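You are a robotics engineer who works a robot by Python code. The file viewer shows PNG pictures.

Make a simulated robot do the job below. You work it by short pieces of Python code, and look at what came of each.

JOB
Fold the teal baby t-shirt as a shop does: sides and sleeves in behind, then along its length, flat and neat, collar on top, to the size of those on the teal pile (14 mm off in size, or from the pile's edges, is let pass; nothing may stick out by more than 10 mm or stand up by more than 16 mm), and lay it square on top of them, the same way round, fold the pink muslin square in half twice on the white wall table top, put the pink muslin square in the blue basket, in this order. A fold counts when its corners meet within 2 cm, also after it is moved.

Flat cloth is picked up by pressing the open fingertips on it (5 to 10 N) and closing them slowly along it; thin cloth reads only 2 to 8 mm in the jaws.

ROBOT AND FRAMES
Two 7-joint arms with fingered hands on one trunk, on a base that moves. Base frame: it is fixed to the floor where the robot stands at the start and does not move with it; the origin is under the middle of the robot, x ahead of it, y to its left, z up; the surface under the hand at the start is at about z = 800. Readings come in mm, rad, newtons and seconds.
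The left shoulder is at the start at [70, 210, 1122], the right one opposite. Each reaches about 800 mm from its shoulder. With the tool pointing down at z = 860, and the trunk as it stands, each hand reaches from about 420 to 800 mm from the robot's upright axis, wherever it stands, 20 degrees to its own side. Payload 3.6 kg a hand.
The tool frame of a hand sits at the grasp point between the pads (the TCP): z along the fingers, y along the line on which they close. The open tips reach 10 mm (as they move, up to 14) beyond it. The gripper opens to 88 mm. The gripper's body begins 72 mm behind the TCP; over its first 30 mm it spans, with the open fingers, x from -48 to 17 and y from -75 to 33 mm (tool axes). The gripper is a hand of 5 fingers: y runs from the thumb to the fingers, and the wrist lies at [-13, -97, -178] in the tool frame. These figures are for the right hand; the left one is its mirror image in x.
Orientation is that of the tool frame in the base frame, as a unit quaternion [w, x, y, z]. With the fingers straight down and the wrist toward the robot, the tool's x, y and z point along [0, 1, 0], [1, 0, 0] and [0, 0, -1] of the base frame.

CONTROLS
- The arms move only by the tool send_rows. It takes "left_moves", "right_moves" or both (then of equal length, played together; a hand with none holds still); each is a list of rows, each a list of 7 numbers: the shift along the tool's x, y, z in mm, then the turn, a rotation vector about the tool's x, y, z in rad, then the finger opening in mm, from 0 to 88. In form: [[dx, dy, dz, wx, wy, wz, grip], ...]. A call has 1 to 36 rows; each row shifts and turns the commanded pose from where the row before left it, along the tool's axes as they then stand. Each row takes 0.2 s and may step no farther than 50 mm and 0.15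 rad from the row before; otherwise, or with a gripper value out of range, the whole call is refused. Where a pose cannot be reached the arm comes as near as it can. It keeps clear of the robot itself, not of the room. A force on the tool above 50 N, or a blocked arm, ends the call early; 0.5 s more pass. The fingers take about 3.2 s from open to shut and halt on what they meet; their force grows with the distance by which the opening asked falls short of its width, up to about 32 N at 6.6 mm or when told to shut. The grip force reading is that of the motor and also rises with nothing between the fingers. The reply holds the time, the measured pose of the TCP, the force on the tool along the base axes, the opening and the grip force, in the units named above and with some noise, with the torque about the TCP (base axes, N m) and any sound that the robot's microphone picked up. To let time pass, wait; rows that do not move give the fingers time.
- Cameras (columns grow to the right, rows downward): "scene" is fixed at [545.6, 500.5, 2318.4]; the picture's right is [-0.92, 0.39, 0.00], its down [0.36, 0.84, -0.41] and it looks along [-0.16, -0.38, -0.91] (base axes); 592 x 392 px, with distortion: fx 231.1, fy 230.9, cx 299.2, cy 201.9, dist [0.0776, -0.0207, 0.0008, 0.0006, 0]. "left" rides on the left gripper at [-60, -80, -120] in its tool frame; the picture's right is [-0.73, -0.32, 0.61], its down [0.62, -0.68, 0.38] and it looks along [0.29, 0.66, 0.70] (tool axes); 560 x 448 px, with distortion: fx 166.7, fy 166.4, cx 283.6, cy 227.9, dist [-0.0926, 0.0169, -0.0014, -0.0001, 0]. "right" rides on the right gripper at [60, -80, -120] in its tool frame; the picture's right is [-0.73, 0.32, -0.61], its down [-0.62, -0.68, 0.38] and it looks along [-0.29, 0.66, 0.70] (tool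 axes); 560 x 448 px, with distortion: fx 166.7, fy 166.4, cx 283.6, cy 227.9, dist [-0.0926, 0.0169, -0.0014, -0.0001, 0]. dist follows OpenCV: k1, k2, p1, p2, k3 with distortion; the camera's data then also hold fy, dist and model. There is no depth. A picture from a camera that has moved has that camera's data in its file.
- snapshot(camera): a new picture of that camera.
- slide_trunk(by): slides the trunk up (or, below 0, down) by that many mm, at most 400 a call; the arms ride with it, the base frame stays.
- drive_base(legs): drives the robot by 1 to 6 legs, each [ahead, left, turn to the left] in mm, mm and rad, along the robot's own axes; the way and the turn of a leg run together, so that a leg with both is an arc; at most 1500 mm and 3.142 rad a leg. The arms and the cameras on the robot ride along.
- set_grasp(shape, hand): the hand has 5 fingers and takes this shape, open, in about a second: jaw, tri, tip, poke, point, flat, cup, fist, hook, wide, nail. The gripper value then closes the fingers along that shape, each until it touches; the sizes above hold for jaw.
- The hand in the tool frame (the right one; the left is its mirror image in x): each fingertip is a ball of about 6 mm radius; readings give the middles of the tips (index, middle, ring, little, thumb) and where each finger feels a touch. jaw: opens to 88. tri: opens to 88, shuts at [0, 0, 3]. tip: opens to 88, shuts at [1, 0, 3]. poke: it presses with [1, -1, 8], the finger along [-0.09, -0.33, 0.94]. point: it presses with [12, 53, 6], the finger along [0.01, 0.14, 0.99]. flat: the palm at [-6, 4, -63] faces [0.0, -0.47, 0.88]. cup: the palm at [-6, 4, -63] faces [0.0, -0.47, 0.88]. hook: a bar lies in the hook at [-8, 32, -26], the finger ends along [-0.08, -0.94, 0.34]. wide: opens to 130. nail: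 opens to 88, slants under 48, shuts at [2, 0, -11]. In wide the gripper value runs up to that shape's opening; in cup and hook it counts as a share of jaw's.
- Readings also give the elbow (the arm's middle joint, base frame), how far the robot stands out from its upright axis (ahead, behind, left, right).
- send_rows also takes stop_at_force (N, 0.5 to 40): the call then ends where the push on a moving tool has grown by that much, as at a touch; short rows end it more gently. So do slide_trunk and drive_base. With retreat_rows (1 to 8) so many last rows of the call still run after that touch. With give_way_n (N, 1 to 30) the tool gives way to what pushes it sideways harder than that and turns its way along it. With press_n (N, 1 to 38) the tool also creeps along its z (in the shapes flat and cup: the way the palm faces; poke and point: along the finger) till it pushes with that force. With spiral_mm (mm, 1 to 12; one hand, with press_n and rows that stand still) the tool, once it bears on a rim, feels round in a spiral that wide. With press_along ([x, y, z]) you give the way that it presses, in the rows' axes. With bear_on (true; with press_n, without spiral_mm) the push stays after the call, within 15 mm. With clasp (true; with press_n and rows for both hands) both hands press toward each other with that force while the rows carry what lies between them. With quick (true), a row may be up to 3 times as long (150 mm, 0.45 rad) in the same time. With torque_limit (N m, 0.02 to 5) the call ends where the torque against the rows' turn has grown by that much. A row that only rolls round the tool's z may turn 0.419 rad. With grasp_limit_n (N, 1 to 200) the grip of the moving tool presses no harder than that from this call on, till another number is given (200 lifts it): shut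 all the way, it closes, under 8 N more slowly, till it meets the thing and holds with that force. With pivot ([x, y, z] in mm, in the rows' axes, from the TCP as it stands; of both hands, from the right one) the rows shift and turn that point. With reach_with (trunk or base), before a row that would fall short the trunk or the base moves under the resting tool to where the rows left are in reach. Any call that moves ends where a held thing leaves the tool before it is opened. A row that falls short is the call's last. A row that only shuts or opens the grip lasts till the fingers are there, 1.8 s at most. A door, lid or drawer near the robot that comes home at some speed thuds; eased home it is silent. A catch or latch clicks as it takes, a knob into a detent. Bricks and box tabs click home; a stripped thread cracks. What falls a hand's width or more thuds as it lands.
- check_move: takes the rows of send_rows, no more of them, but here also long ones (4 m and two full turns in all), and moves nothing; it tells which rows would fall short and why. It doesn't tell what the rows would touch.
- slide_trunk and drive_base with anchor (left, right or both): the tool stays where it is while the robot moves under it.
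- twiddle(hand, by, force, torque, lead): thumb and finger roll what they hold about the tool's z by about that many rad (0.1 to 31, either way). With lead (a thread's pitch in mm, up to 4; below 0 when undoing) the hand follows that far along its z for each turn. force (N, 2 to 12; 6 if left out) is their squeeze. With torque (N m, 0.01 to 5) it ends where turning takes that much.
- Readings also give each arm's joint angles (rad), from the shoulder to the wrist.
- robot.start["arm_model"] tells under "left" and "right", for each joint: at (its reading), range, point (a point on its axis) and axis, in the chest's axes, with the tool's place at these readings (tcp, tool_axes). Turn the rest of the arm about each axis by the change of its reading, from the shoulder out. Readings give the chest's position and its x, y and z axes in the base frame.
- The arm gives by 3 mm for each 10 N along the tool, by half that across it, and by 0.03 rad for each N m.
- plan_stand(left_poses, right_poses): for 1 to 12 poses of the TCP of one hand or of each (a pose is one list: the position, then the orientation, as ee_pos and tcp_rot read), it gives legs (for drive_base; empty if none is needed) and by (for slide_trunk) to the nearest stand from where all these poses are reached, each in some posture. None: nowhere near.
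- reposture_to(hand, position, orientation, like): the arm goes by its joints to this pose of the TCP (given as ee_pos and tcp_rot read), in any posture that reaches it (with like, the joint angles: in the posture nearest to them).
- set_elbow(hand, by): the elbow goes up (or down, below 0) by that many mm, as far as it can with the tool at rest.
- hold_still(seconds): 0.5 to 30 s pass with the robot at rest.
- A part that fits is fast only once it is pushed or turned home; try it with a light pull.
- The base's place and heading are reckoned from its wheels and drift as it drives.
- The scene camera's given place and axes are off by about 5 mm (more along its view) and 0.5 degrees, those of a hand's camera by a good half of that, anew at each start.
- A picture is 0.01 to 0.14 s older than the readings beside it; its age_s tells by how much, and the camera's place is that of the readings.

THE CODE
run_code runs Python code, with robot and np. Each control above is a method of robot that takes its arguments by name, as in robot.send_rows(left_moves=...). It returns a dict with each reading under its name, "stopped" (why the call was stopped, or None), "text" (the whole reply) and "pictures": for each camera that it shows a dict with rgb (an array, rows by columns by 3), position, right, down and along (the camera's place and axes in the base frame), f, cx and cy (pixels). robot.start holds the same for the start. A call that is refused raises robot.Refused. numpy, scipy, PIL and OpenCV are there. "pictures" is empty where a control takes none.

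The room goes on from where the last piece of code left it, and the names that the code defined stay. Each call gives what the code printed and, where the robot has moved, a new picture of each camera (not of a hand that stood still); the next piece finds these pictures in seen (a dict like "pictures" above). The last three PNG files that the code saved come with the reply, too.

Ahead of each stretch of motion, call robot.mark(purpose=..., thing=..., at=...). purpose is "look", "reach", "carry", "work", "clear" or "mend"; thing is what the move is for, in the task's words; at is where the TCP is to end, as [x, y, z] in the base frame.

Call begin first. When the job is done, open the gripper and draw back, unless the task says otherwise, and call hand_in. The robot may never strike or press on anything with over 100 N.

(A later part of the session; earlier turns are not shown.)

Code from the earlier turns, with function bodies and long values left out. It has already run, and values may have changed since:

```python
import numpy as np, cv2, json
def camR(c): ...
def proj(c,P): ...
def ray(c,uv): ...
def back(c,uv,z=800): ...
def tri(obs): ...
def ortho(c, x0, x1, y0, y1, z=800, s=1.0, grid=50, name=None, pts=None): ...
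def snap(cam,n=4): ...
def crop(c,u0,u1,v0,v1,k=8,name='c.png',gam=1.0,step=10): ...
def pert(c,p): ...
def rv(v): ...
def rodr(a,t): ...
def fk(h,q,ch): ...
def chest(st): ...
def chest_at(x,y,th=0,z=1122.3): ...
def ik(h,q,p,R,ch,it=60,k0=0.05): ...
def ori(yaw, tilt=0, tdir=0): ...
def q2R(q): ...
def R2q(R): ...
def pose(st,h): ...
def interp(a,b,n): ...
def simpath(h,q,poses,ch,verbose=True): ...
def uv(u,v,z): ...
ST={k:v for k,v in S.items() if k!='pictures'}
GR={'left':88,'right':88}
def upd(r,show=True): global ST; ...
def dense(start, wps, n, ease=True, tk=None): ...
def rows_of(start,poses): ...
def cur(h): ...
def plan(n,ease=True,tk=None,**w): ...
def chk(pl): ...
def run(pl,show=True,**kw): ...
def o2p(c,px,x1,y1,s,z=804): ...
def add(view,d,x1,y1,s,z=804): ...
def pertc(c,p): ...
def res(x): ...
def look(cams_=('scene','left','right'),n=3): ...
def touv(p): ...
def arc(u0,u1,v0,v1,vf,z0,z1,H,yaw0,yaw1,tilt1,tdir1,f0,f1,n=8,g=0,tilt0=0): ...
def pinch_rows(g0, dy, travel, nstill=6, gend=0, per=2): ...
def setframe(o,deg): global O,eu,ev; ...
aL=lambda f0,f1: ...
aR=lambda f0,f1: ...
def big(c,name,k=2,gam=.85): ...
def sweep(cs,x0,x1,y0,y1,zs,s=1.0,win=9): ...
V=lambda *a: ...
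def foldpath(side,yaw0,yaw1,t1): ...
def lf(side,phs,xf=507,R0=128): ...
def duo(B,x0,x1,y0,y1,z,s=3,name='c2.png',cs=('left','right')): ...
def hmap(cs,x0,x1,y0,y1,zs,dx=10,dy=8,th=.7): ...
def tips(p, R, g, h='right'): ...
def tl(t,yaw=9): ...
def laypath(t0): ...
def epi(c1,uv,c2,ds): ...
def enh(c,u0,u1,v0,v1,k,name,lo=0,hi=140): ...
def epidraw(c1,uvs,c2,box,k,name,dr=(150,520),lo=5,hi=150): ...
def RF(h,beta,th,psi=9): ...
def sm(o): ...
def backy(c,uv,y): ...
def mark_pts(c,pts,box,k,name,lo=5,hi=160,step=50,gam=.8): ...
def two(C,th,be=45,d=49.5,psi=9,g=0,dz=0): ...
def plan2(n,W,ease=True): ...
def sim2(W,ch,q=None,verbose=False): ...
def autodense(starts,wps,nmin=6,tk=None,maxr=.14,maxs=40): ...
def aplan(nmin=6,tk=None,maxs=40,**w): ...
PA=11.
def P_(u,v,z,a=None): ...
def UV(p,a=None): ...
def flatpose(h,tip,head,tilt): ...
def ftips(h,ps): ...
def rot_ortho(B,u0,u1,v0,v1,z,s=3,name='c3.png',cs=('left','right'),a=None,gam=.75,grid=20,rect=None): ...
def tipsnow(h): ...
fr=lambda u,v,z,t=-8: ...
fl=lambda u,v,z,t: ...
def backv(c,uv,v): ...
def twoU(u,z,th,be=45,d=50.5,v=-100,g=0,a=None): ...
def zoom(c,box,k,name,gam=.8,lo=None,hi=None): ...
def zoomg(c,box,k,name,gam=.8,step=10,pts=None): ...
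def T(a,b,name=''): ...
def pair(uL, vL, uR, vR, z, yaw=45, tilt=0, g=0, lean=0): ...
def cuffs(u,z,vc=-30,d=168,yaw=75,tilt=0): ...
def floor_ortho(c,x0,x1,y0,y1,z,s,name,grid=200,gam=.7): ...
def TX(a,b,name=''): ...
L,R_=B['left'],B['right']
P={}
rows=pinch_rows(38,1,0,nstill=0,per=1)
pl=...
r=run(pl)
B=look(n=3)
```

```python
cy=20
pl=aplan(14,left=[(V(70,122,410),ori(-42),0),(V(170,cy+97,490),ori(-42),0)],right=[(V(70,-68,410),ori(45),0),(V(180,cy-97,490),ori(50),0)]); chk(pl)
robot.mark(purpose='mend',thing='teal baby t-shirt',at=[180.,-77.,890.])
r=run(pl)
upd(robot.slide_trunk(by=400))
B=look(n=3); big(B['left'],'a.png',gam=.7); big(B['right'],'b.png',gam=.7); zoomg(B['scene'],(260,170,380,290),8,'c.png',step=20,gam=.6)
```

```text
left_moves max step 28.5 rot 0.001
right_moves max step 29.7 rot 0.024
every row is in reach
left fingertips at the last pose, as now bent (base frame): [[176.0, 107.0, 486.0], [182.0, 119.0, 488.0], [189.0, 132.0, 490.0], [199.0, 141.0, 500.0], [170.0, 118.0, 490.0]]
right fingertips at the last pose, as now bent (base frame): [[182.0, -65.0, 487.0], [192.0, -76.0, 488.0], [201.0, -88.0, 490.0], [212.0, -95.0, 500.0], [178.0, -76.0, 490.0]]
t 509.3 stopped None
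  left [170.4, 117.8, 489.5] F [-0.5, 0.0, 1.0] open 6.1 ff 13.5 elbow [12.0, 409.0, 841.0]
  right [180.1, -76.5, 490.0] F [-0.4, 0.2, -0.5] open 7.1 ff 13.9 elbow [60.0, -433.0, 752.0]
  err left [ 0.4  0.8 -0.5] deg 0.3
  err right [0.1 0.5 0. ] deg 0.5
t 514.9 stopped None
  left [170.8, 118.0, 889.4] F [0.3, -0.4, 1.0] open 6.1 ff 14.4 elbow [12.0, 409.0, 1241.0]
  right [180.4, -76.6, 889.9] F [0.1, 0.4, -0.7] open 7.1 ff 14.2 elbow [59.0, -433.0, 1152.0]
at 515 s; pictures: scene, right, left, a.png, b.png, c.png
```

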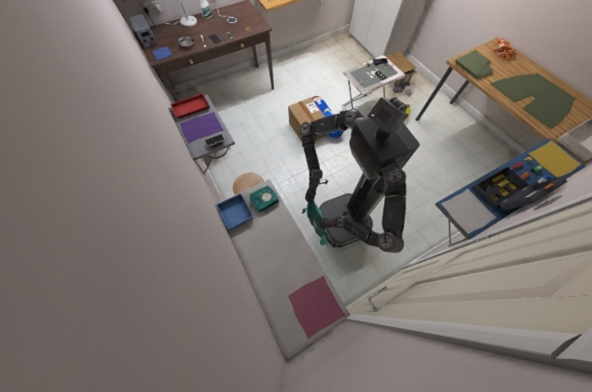

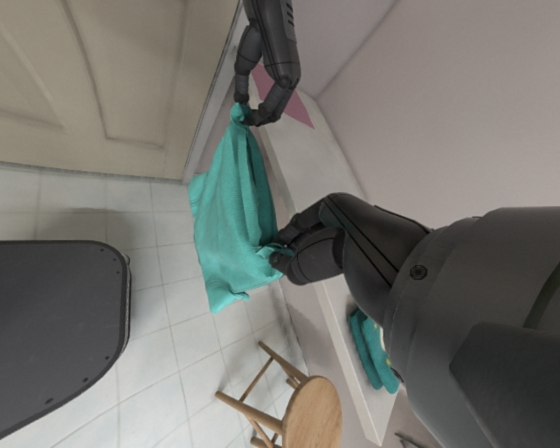

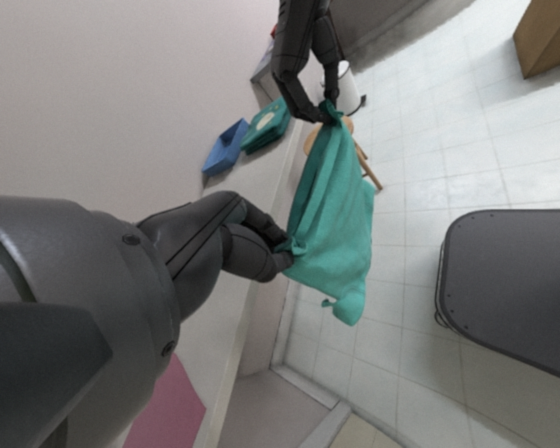

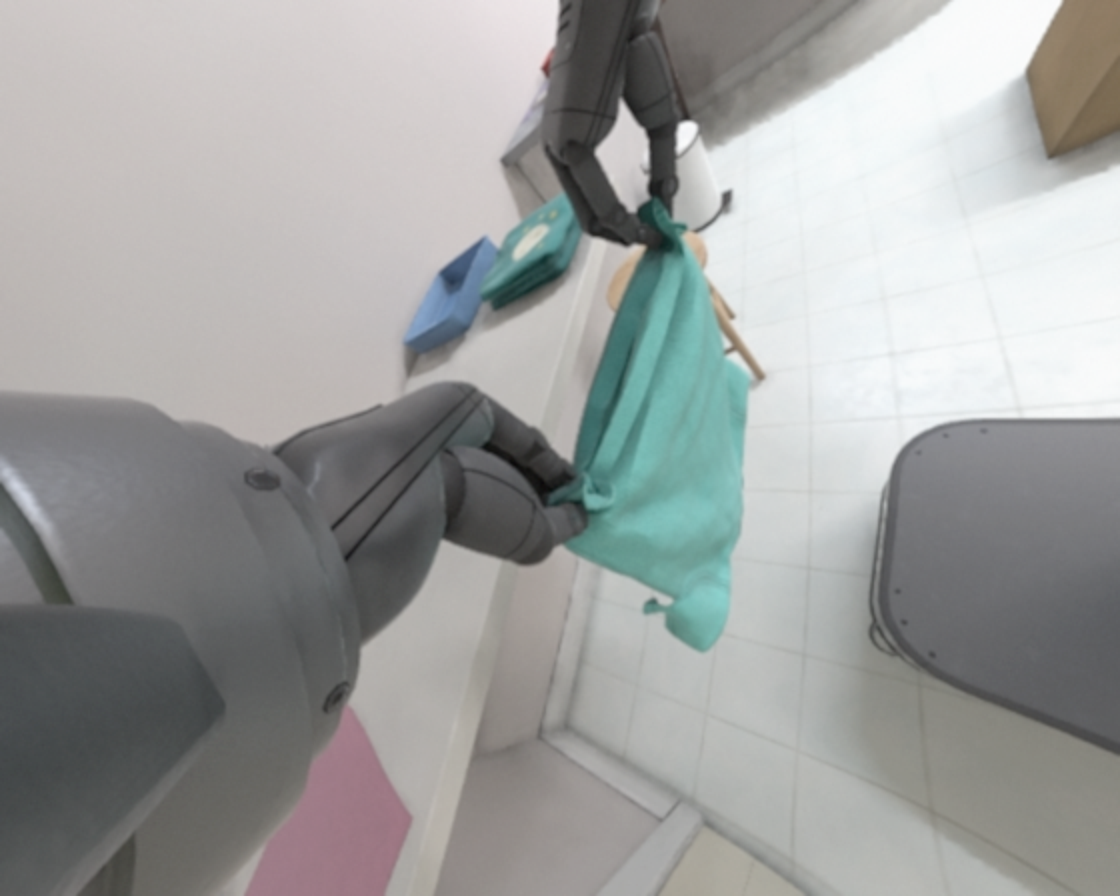

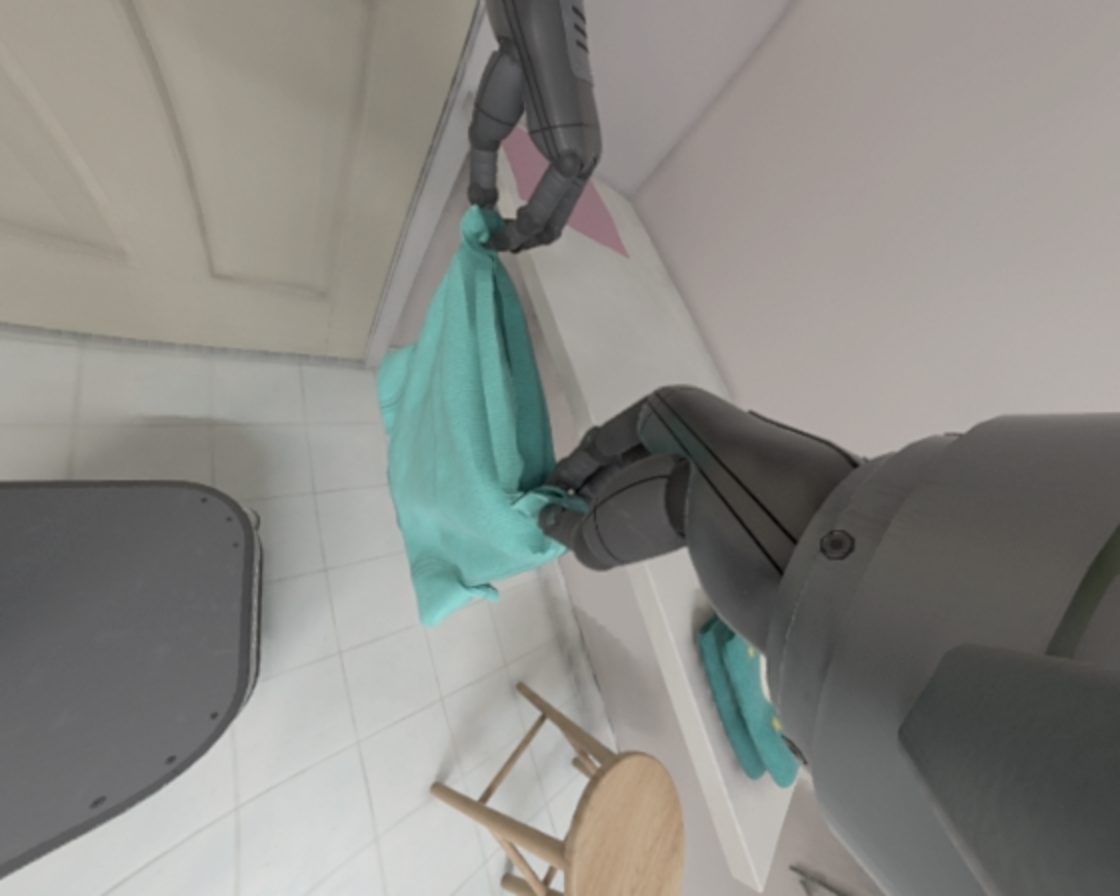

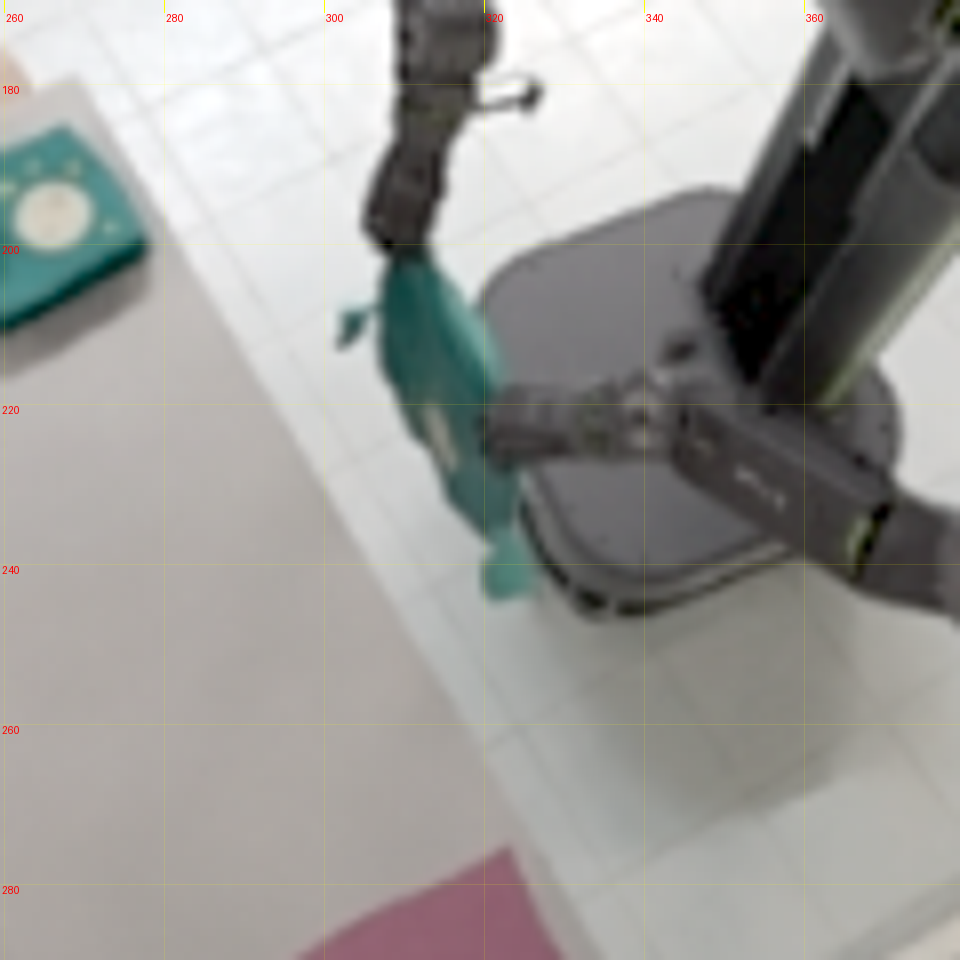

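```python
c0=V(178,24,868); e=P_(0,1,0)
pl=aplan(6,left=[(c0+102*e,ori(PA-48),0)],right=[(c0-102*e,ori(PA+48),0)]); chk(pl)
robot.mark(purpose='mend',thing='teal baby t-shirt',at=[float(x) for x in P_(685,-122,820)])
r=run(pl)
r=robot.drive_base(legs=[[303,42,0]]); upd(r); print(ST['robot x, y, heading'])
print(UV(cur('left')[0]),UV(cur('right')[0]))
B=look(n=3); big(B['left'],'a.png',gam=.8); big(B['right'],'b.png',gam=.8); zoomg(B['scene'],(225,190,345,290),8,'c.png',step=20,gam=.6)
```

```text
left_moves max step 6.9 rot 0.024
right_moves max step 7.5 rot 0.041
every row is in reach
left fingertips at the last pose, as now bent (base frame): [[165.0, 114.0, 865.0], [170.0, 126.0, 867.0], [175.0, 140.0, 869.0], [184.0, 149.0, 879.0], [157.0, 124.0, 869.0]]
right fingertips at the last pose, as now bent (base frame): [[197.0, -64.0, 866.0], [209.0, -74.0, 867.0], [220.0, -85.0, 869.0], [231.0, -89.0, 879.0], [195.0, -76.0, 869.0]]
t 517.4 stopped None
  left [158.7, 123.5, 868.3] F [0.7, -1.3, 0.9] open 6.1 ff 13.8 elbow [-3.0, 410.0, 1221.0]
  right [196.9, -76.3, 868.3] F [-0.7, 1.6, 0.2] open 7.1 ff 14.1 elbow [76.0, -423.0, 1163.0]
  err left [ 0.2 -0.6  0.3] deg 0.5
  err right [-0.6 -0.2  0.3] deg 0.0
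t 519.7 stopped None
  left [467.3, 168.3, 867.6] F [0.1, -0.7, 1.0] open 6.1 ff 13.8 elbow [303.0, 454.0, 1221.0]
  right [505.5, -31.5, 867.9] F [0.1, 1.1, 0.3] open 7.1 ff 14.2 elbow [382.0, -380.0, 1163.0]
[99.0, -14.9, 0.006]
[490.8  76.  867.6] [ 490.2 -127.4  867.9]
at 521 s; pictures: scene, right, left, a.png, b.png, c.png
```

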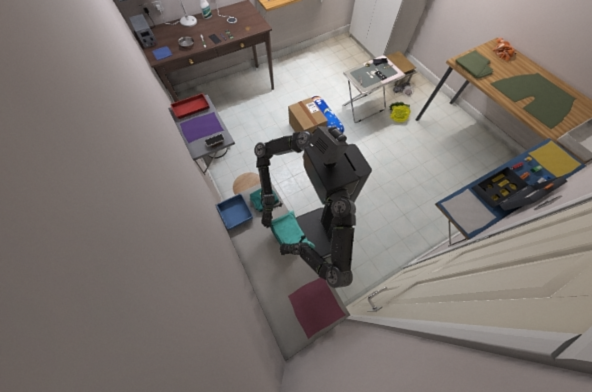

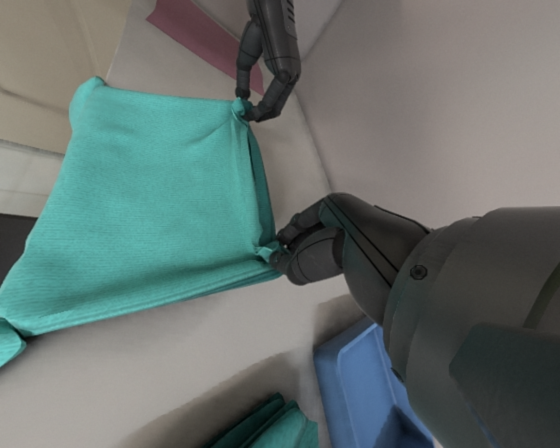

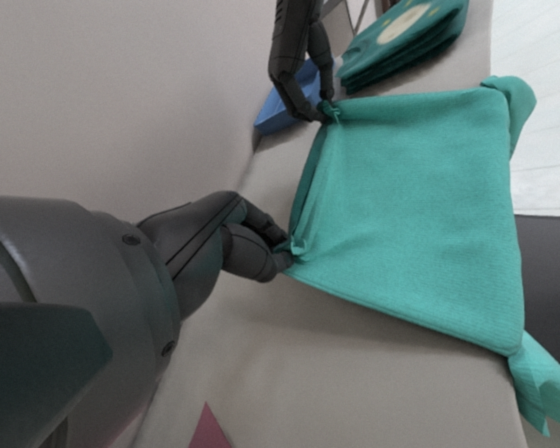

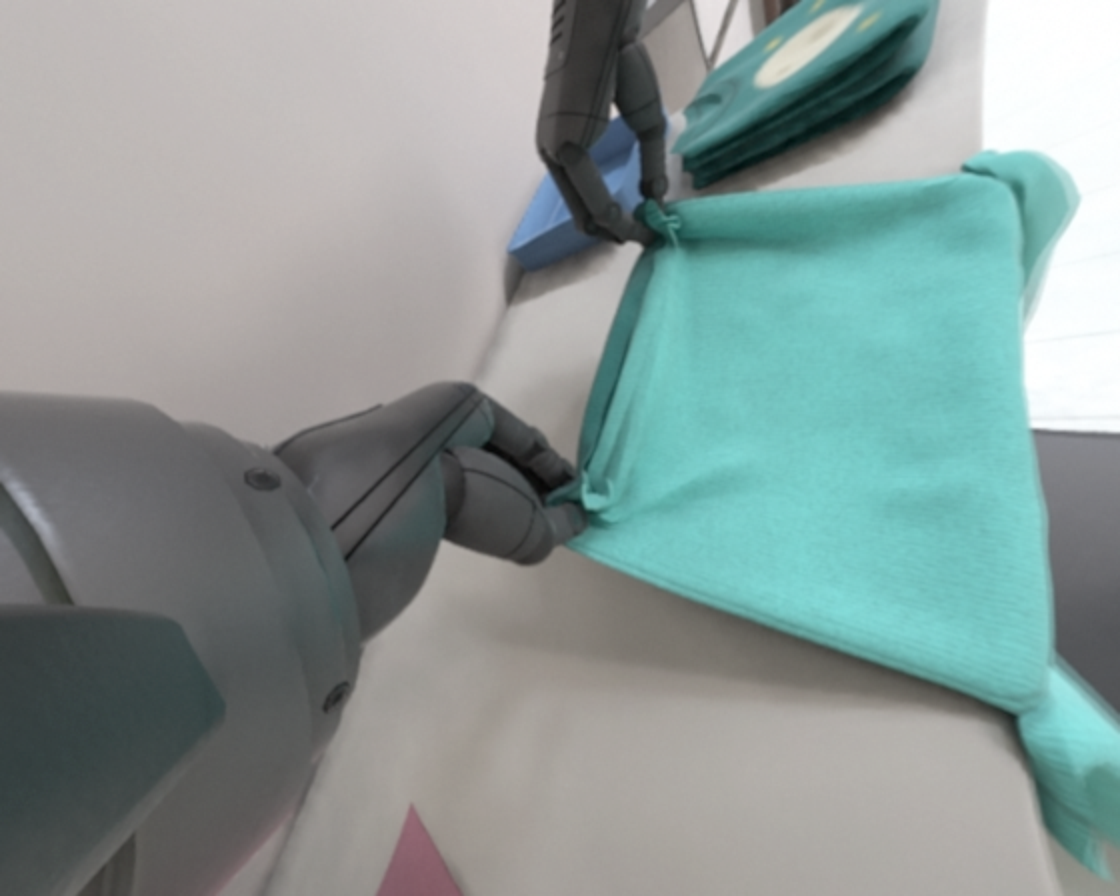

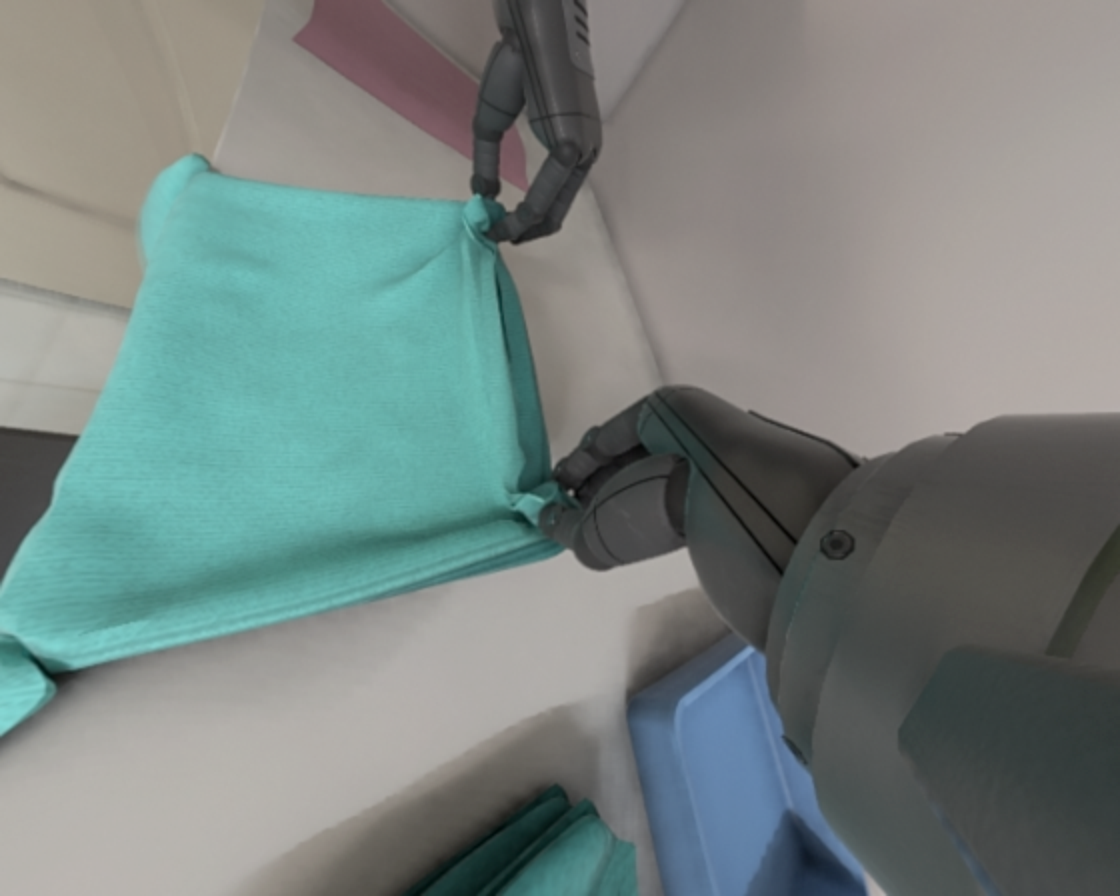

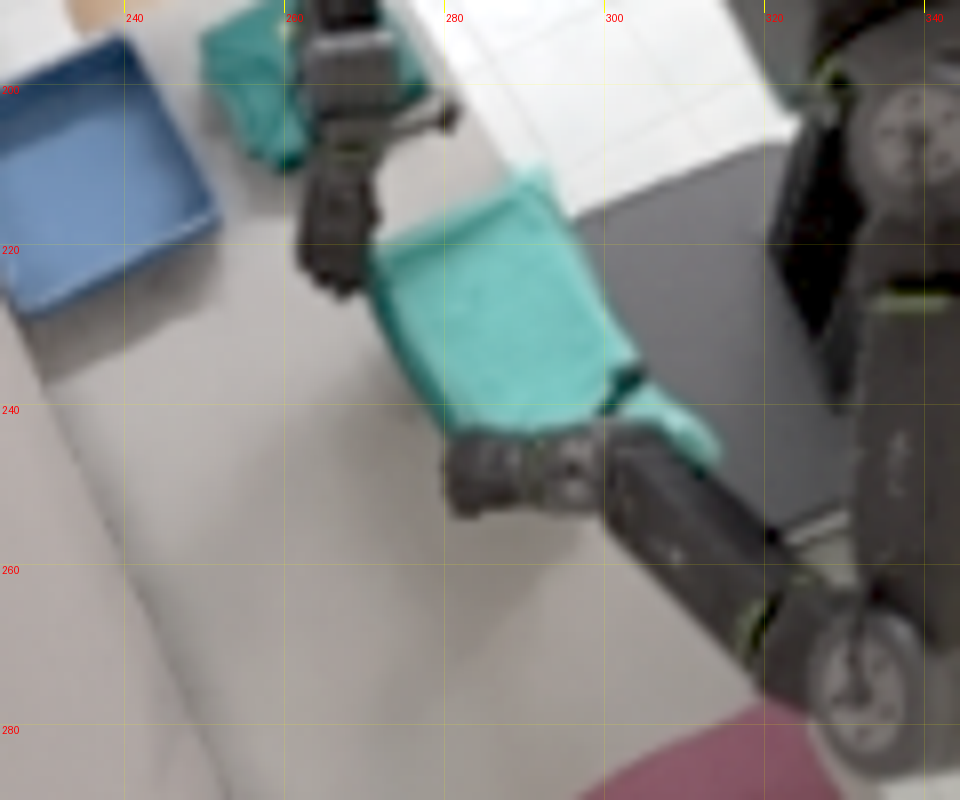

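```python
Ws=[pair(590,78,590,-123,858,48,6),pair(682,80,682,-121,842,48,12)]
pl=aplan(16,left=[w['left'] for w in Ws],right=[w['right'] for w in Ws]); chk(pl)
W=Ws+[pair(695,80,695,-121,818,48,12)]
for cz in (1323,1260,1200):
    o=sim2(W,chest_at(93,-17,0,cz)); print(cz,sm(o['left']),'|',sm(o['right']))
```

```text
left_moves max step 20.9 rot 0.023
right_moves max step 21.0 rot 0.023
every row is in reach
left fingertips at the last pose, as now bent (base frame): [[659.0, 198.0, 841.0], [664.0, 210.0, 844.0], [669.0, 224.0, 848.0], [676.0, 232.0, 860.0], [651.0, 208.0, 844.0]]
right fingertips at the last pose, as now bent (base frame): [[692.0, 23.0, 841.0], [703.0, 13.0, 844.0], [714.0, 2.0, 848.0], [723.0, -3.0, 860.0], [689.0, 11.0, 843.0]]
1323 0/0.78 0/0.81 0/0.81 | 0/0.82 0/0.55 0/0.40
1260 0/0.59 0/0.81 0/0.82 | 0/0.81 0/0.68 0/0.60
1200 0/0.45 0/0.80 0/0.91 | 0/0.68 0/0.75 0/0.69
at 522 s; pictures: scene
```

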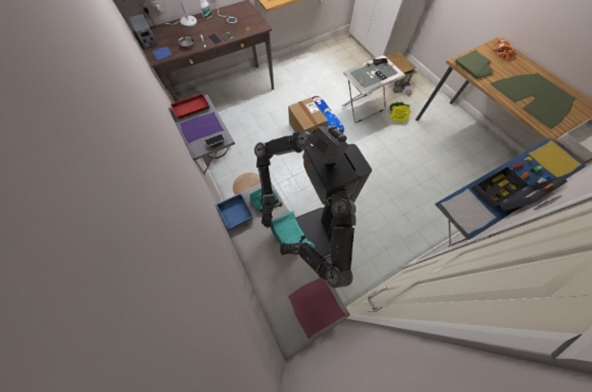

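```python
r=run(pl)
B=look(n=4); big(B['left'],'a.png',gam=.8); big(B['right'],'b.png',gam=.8); rot_ortho(B,300,760,-260,220,803,s=1.8,name='c3.png',cs=('scene',))
```

```text
t 526.2 stopped None
  left [651.9, 207.8, 843.4] F [0.3, -0.7, 1.3] open 6.1 ff 14.5 elbow [366.0, 399.0, 1200.0]
  right [693.0, 10.3, 842.6] F [-0.2, 0.6, 0.4] open 7.1 ff 14.4 elbow [452.0, -236.0, 1198.0]
  err left [-2.3 -0.9  1.4] deg 0.3
  err right [ 0.4 -1.1  0.6] deg 0.3
at 526 s; pictures: scene, right, left, a.png, b.png, c3.png
```

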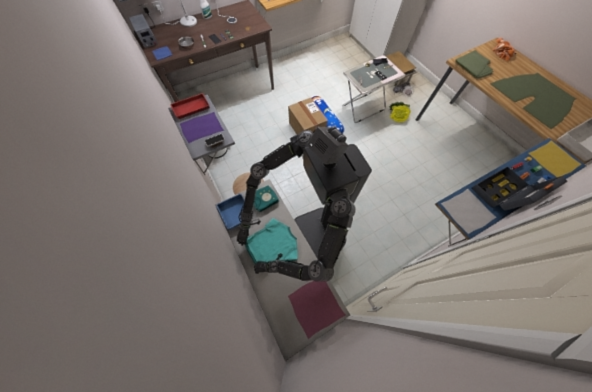

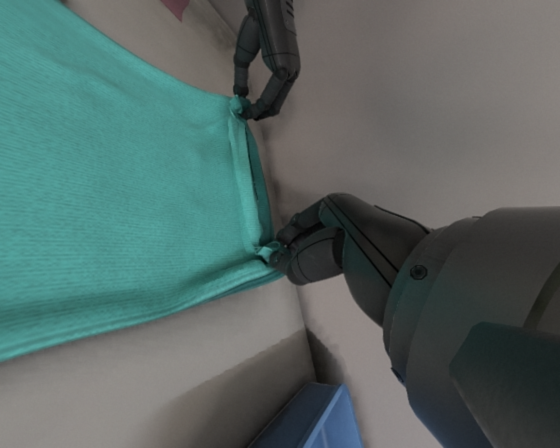

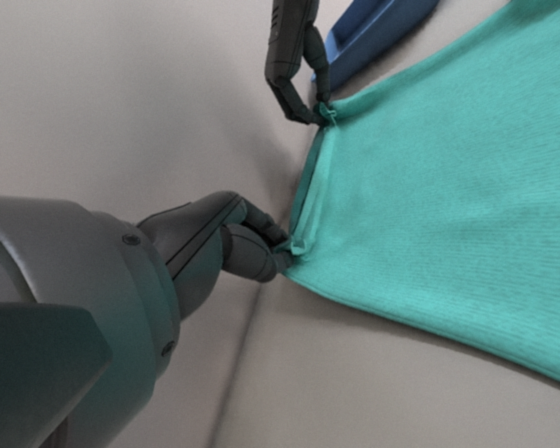

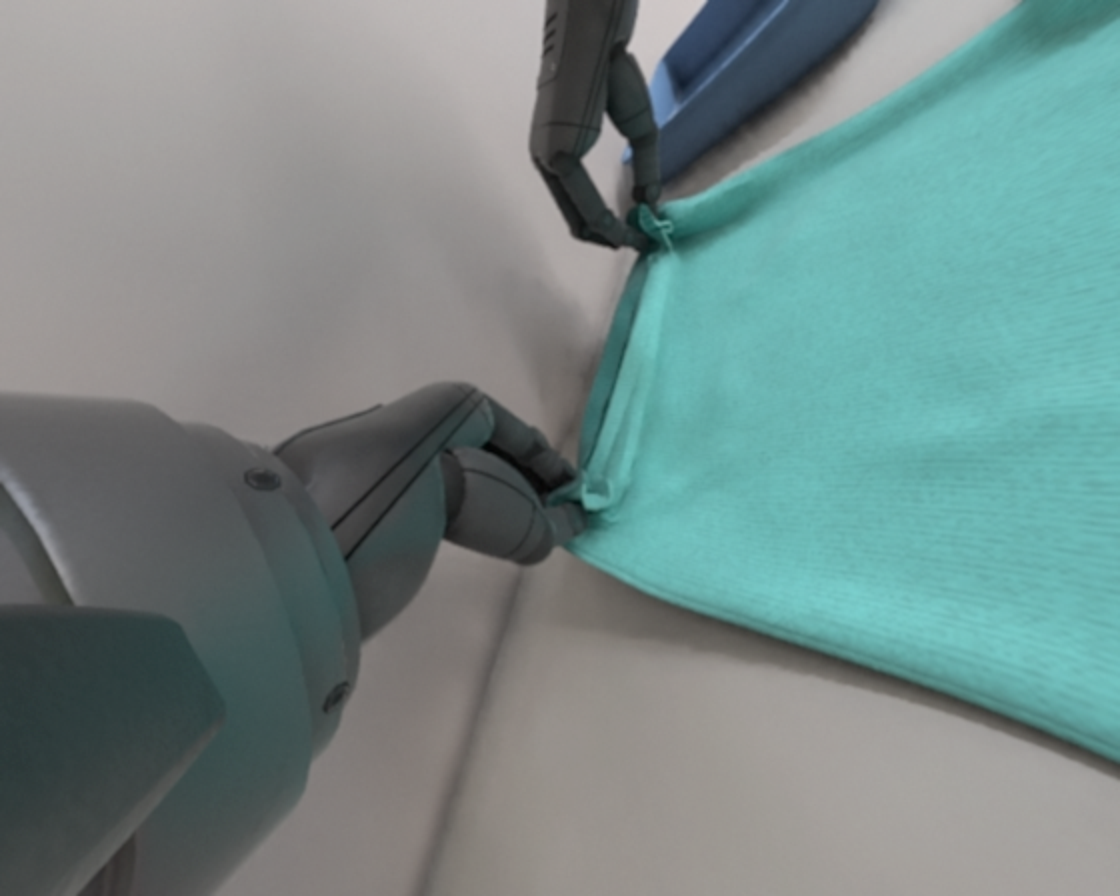

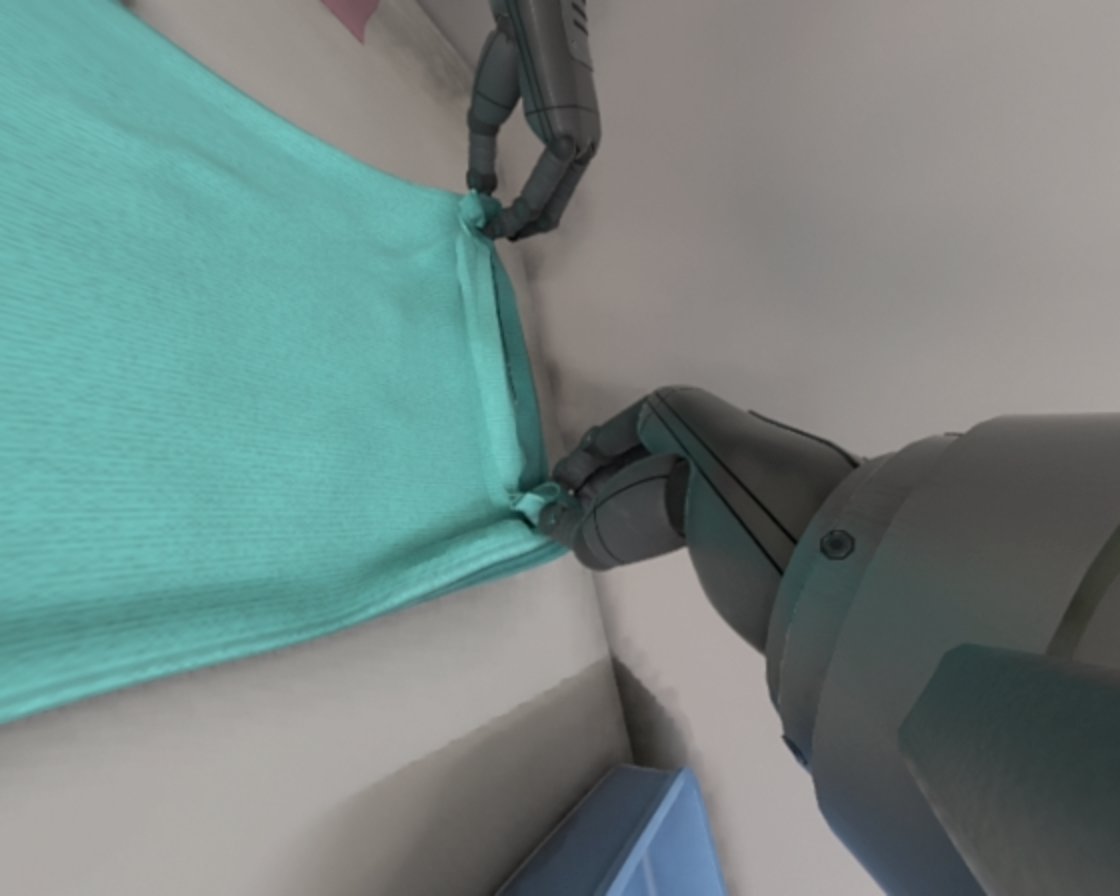

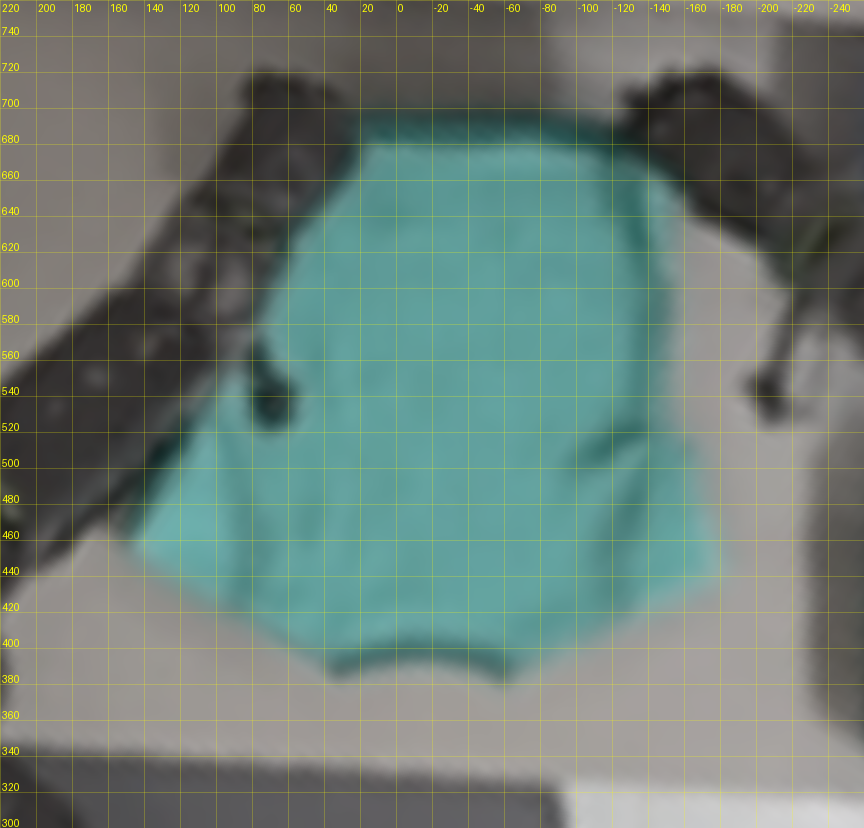

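```python
a=pair(686,80,686,-121,817,48,12); b=pair(686,82,686,-123,817,48,12); c=pair(680,88,680,-129,880,48,12)
robot.mark(purpose='clear',thing='teal baby t-shirt',at=[float(x) for x in c['right'][0]])
pl=aplan(16,tk=[0,1.2,2.6,4],left=[a['left'],(b['left'][0],b['left'][1],34),(c['left'][0],c['left'][1],34)],right=[a['right'],(b['right'][0],b['right'][1],34),(c['right'][0],c['right'][1],34)]); chk(pl)
r=run(pl)
B=look(n=5); big(B['left'],'a.png',gam=.8); big(B['right'],'b.png',gam=.8); rot_ortho(B,600,760,-170,130,808,s=2.4,name='c3.png')
```

```text
left_moves max step 15.0 rot 0.001
right_moves max step 15.0 rot 0.002
every row is in reach
left fingertips at the last pose, as now bent (base frame): [[658.0, 206.0, 877.0], [663.0, 218.0, 881.0], [668.0, 232.0, 885.0], [675.0, 241.0, 897.0], [650.0, 217.0, 880.0]]
right fingertips at the last pose, as now bent (base frame): [[691.0, 16.0, 879.0], [702.0, 6.0, 881.0], [713.0, -5.0, 885.0], [722.0, -10.0, 897.0], [688.0, 3.0, 880.0]]
t 531.4 stopped None
  left [651.0, 216.1, 880.2] F [-0.2, -0.4, 0.9] open 33.0 ff 0.0 elbow [366.0, 415.0, 1232.0]
  right [690.1, 3.0, 880.2] F [-0.2, 0.3, 0.4] open 33.0 ff 0.0 elbow [448.0, -279.0, 1200.0]
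  err left [ 0.3 -0.   0.2] deg 0.0
  err right [-2.  -0.1  0.2] deg 0.3
at 531 s; pictures: scene, right, left, a.png, b.png, c3.png
```

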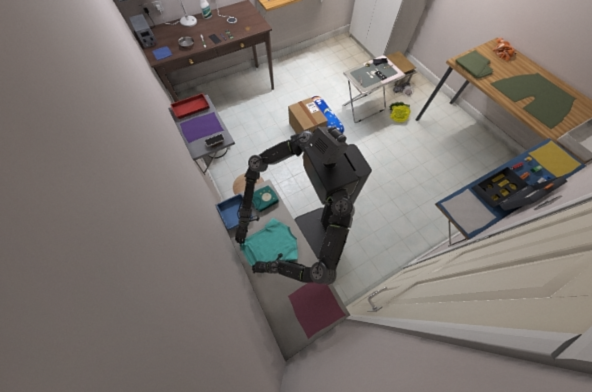

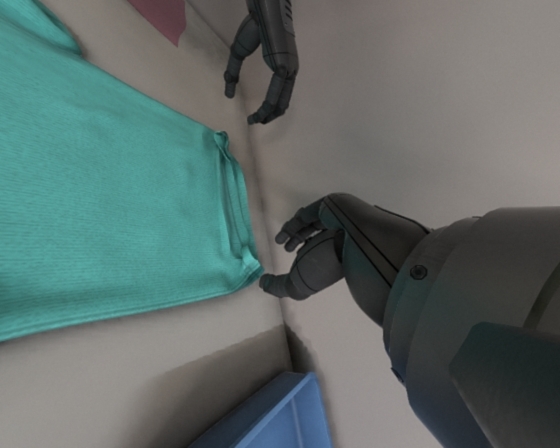

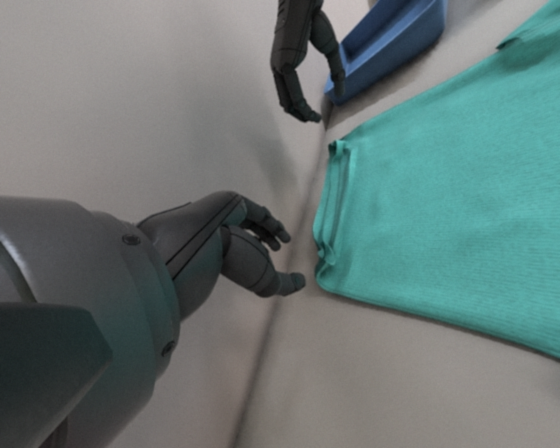

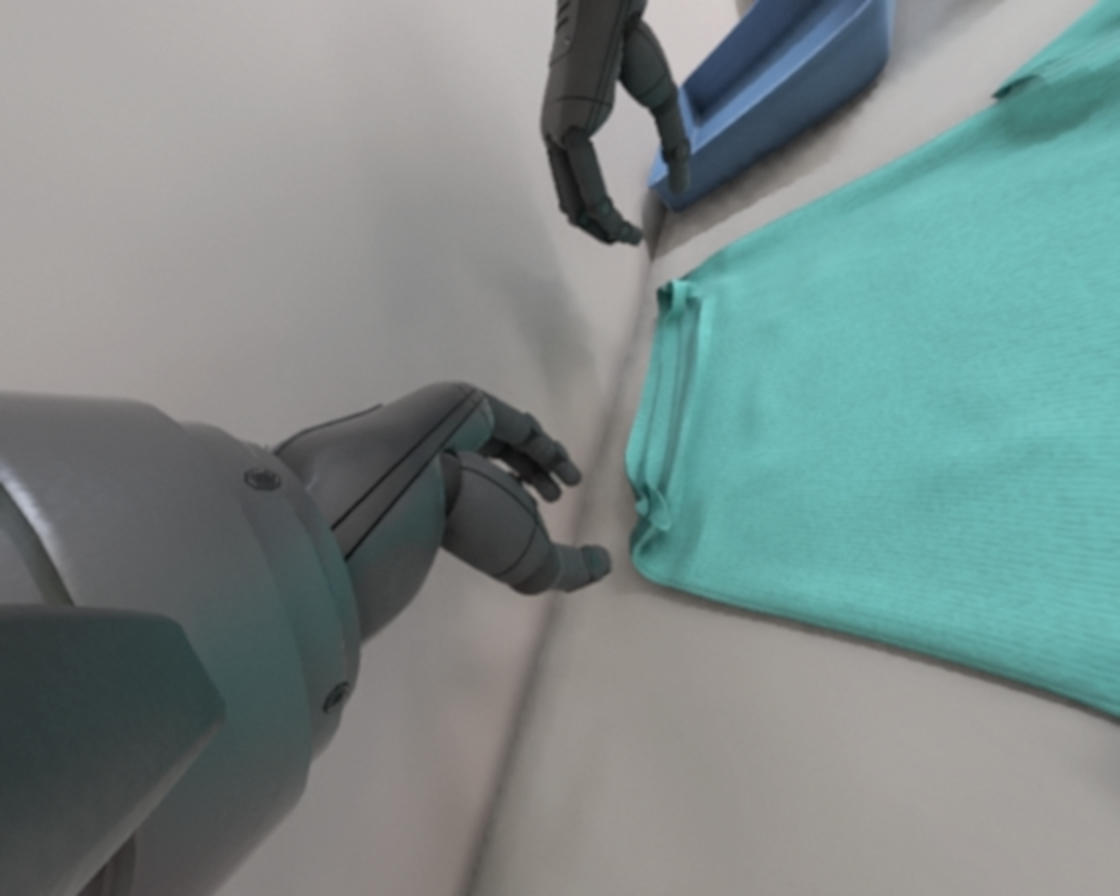

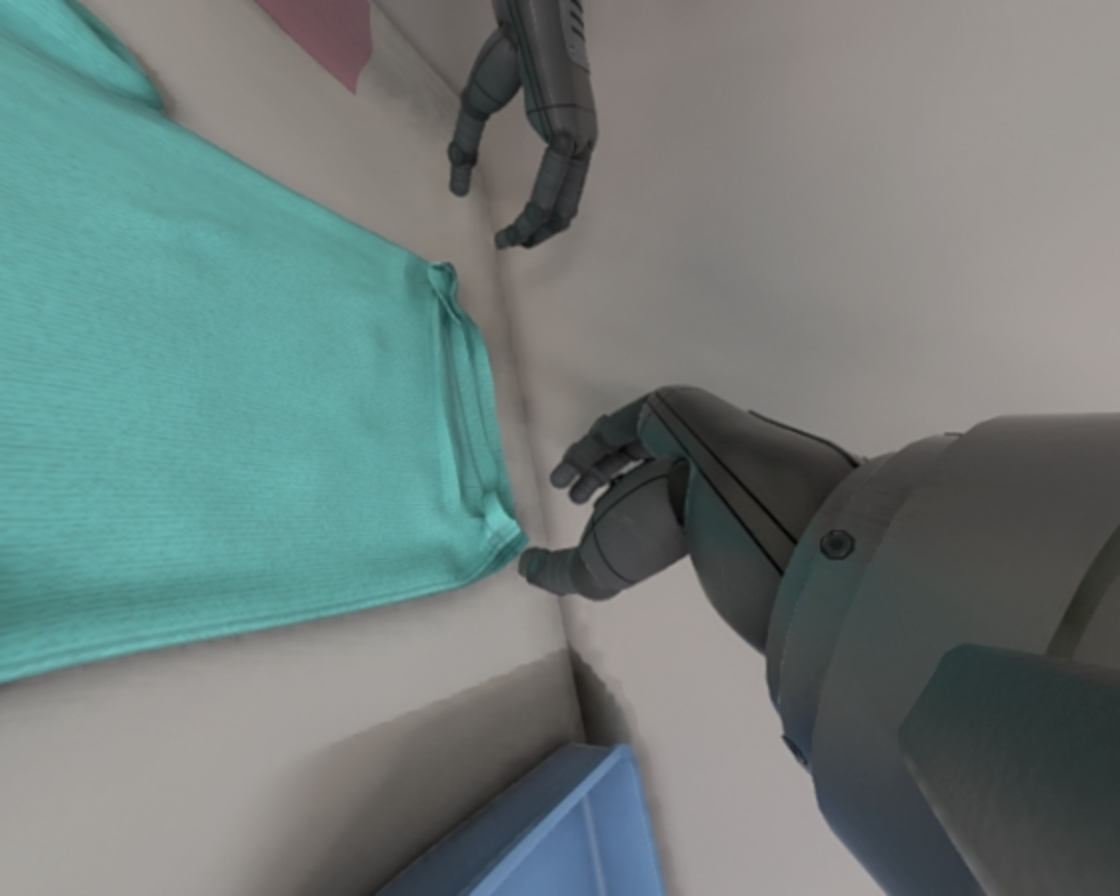

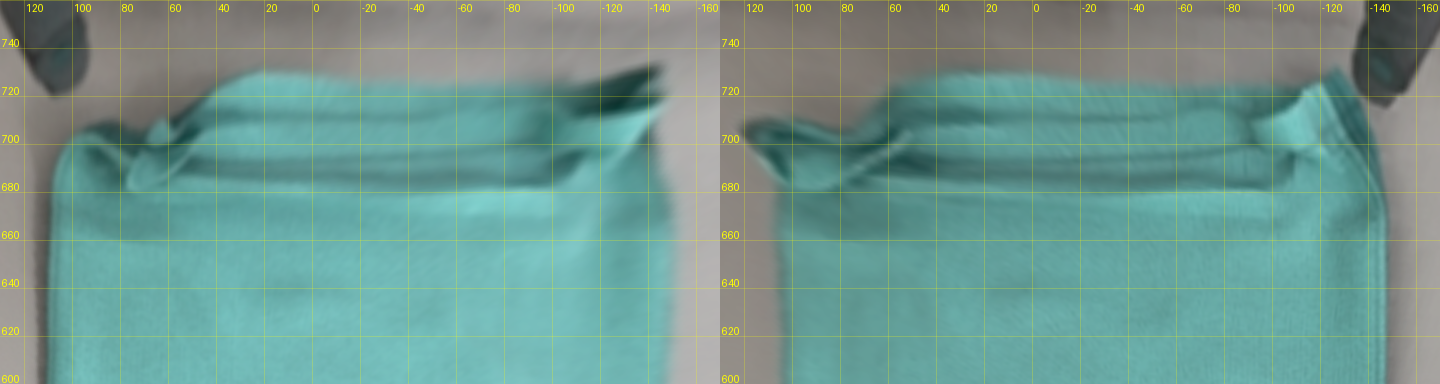

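```python
L,R_=B['left'],B['right']
zoomg(L,(305,130,375,300),6,'a.png'); zoomg(R_,(205,120,285,300),6,'b.png')
Bh=B
def sidepose(far,near,hf,yf,yn,tf=10):
    hn='left' if hf=='right' else 'right'
    return {hf:(P_(*far),ori(PA+yf,tf,PA),0),hn:(P_(*near),ori(PA+yn),0)}
for cz in (1323,1250,1200):
  for yf,yn in ((80,-80),(70,-60)):
    W=[sidepose((690,-140,880),(450,-170,880),'right',yf,yn),sidepose((700,-140,812),(450,-170,812),'right',yf,yn),sidepose((700,-90,850),(450,-90,900),'right',yf,yn),sidepose((700,-55,816),(450,0,816),'right',yf,yn),
       sidepose((690,0,900),(450,0,900),'right',yf,yn)]
    o=sim2(W,chest_at(93,-17,0,cz)); print(cz,yf,yn,'R fold L',sm(o['left']),'| R',sm(o['right']))
    W=[sidepose((690,100,880),(450,130,880),'left',-yf,-yn),sidepose((700,100,812),(450,130,812),'left',-yf,-yn),sidepose((700,50,850),(450,50,900),'left',-yf,-yn),sidepose((700,15,816),(450,-40,816),'left',-yf,-yn)]
    o=sim2(W,chest_at(93,-17,0,cz)); print(cz,yf,yn,'L fold L',sm(o['left']),'| R',sm(o['right']),[int(x[3][3][1]) for x in o['left']])
```

```text
1323 80 -80 R fold L 0/0.73 0/0.73 0/0.54 0/0.70 0/0.43 | R 0/0.38 45/0.02 34/0.02 54/0.18 38/0.02
1323 80 -80 L fold L 0/0.19 0/0.49 0/0.47 0/0.57 | R 0/0.30 0/0.23 0/0.54 0/0.73 [371, 337, 340, 300]
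1323 70 -60 R fold L 0/0.48 0/0.64 0/0.46 0/0.62 0/0.34 | R 0/0.52 35/0.29 23/0.27 46/0.09 52/0.02
1323 70 -60 L fold L 0/0.18 0/0.42 0/0.35 0/0.43 | R 0/0.32 0/0.26 0/0.45 0/0.73 [379, 347, 344, 307]
1250 80 -80 R fold L 0/0.58 0/0.72 0/0.36 0/0.46 0/0.24 | R 0/0.55 3/0.11 1626/0.02 1796/0.02 1859/0.02
1250 80 -80 L fold L 0/0.04 0/0.34 0/0.32 0/0.40 | R 0/0.33 0/0.30 0/0.47 0/0.65 [386, 376, 366, 337]
1250 70 -60 R fold L 0/0.35 0/0.48 0/0.28 0/0.38 0/0.15 | R 0/0.67 0/0.47 0/0.46 0/0.25 0/0.34
1250 70 -60 L fold L 13/0.02 0/0.25 0/0.16 0/0.23 | R 0/0.33 0/0.32 0/0.35 0/0.61 [390, 380, 362, 334]
1200 80 -80 R fold L 0/0.48 0/0.62 0/0.27 0/0.32 0/0.14 | R 0/0.53 0/0.51 0/0.48 0/0.31 0/0.34
1200 80 -80 L fold L 27/0.04 0/0.34 0/0.34 0/0.40 | R 0/0.33 0/0.32 0/0.45 0/0.61 [399, 396, 383, 356]
1200 70 -60 R fold L 0/0.28 0/0.39 0/0.19 0/0.23 0/0.05 | R 0/0.70 0/0.60 0/0.55 0/0.41 0/0.40
1200 70 -60 L fold L 54/0.02 0/0.20 0/0.11 0/0.16 | R 0/0.32 0/0.32 0/0.33 0/0.54 [397, 396, 372, 345]
at 531 s; pictures: a.png, b.png
```

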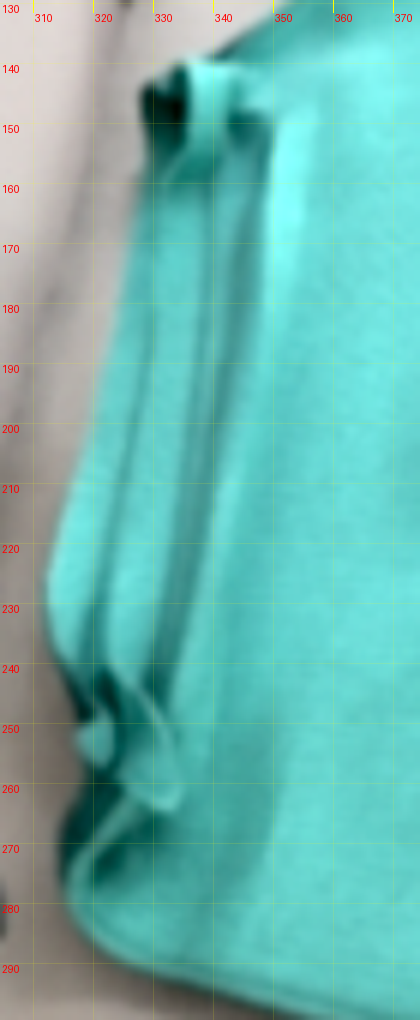

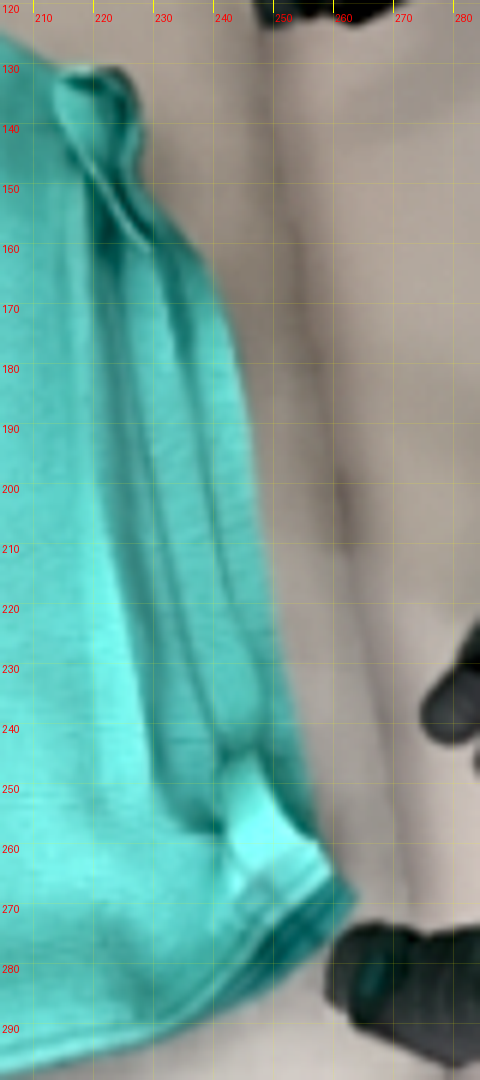

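```python
robot.mark(purpose='reach',thing='right side and sleeve of the teal baby t-shirt',at=[float(x) for x in P_(692,-138,870)])
upd(robot.slide_trunk(by=-105,anchor='both'))
print(ST['chest position'])
pl=aplan(14,left=[(P_(560,0,890),ori(PA-62,4,PA),32),(P_(470,-140,880),ori(PA-75),28)],right=[(P_(686,-134,877),ori(PA+62,11,PA),34),(P_(692,-138,872),ori(PA+75,10,PA),34)]); chk(pl)
```

```text
t 533.6 stopped None
  left [651.5, 216.4, 880.8] F [0.2, -0.4, 1.7] open 33.0 ff 0.0 elbow [366.0, 434.0, 1217.0]
  right [689.3, 3.3, 881.7] F [-0.1, -0.3, 0.4] open 33.0 ff 0.2 elbow [457.0, -318.0, 1154.0]
[104.0, -13.3, 1217.0]
left_moves max step 38.0 rot 0.070
right_moves max step 2.5 rot 0.059
every row is in reach
left fingertips at the last pose, as now bent (base frame): [[493.0, -71.0, 876.0], [506.0, -65.0, 876.0], [519.0, -58.0, 879.0], [531.0, -55.0, 889.0], [478.0, -27.0, 877.0]]
right fingertips at the last pose, as now bent (base frame): [[704.0, 20.0, 868.0], [718.0, 19.0, 870.0], [731.0, 18.0, 876.0], [742.0, 19.0, 888.0], [705.0, -26.0, 868.0]]
at 534 s; pictures: scene
```

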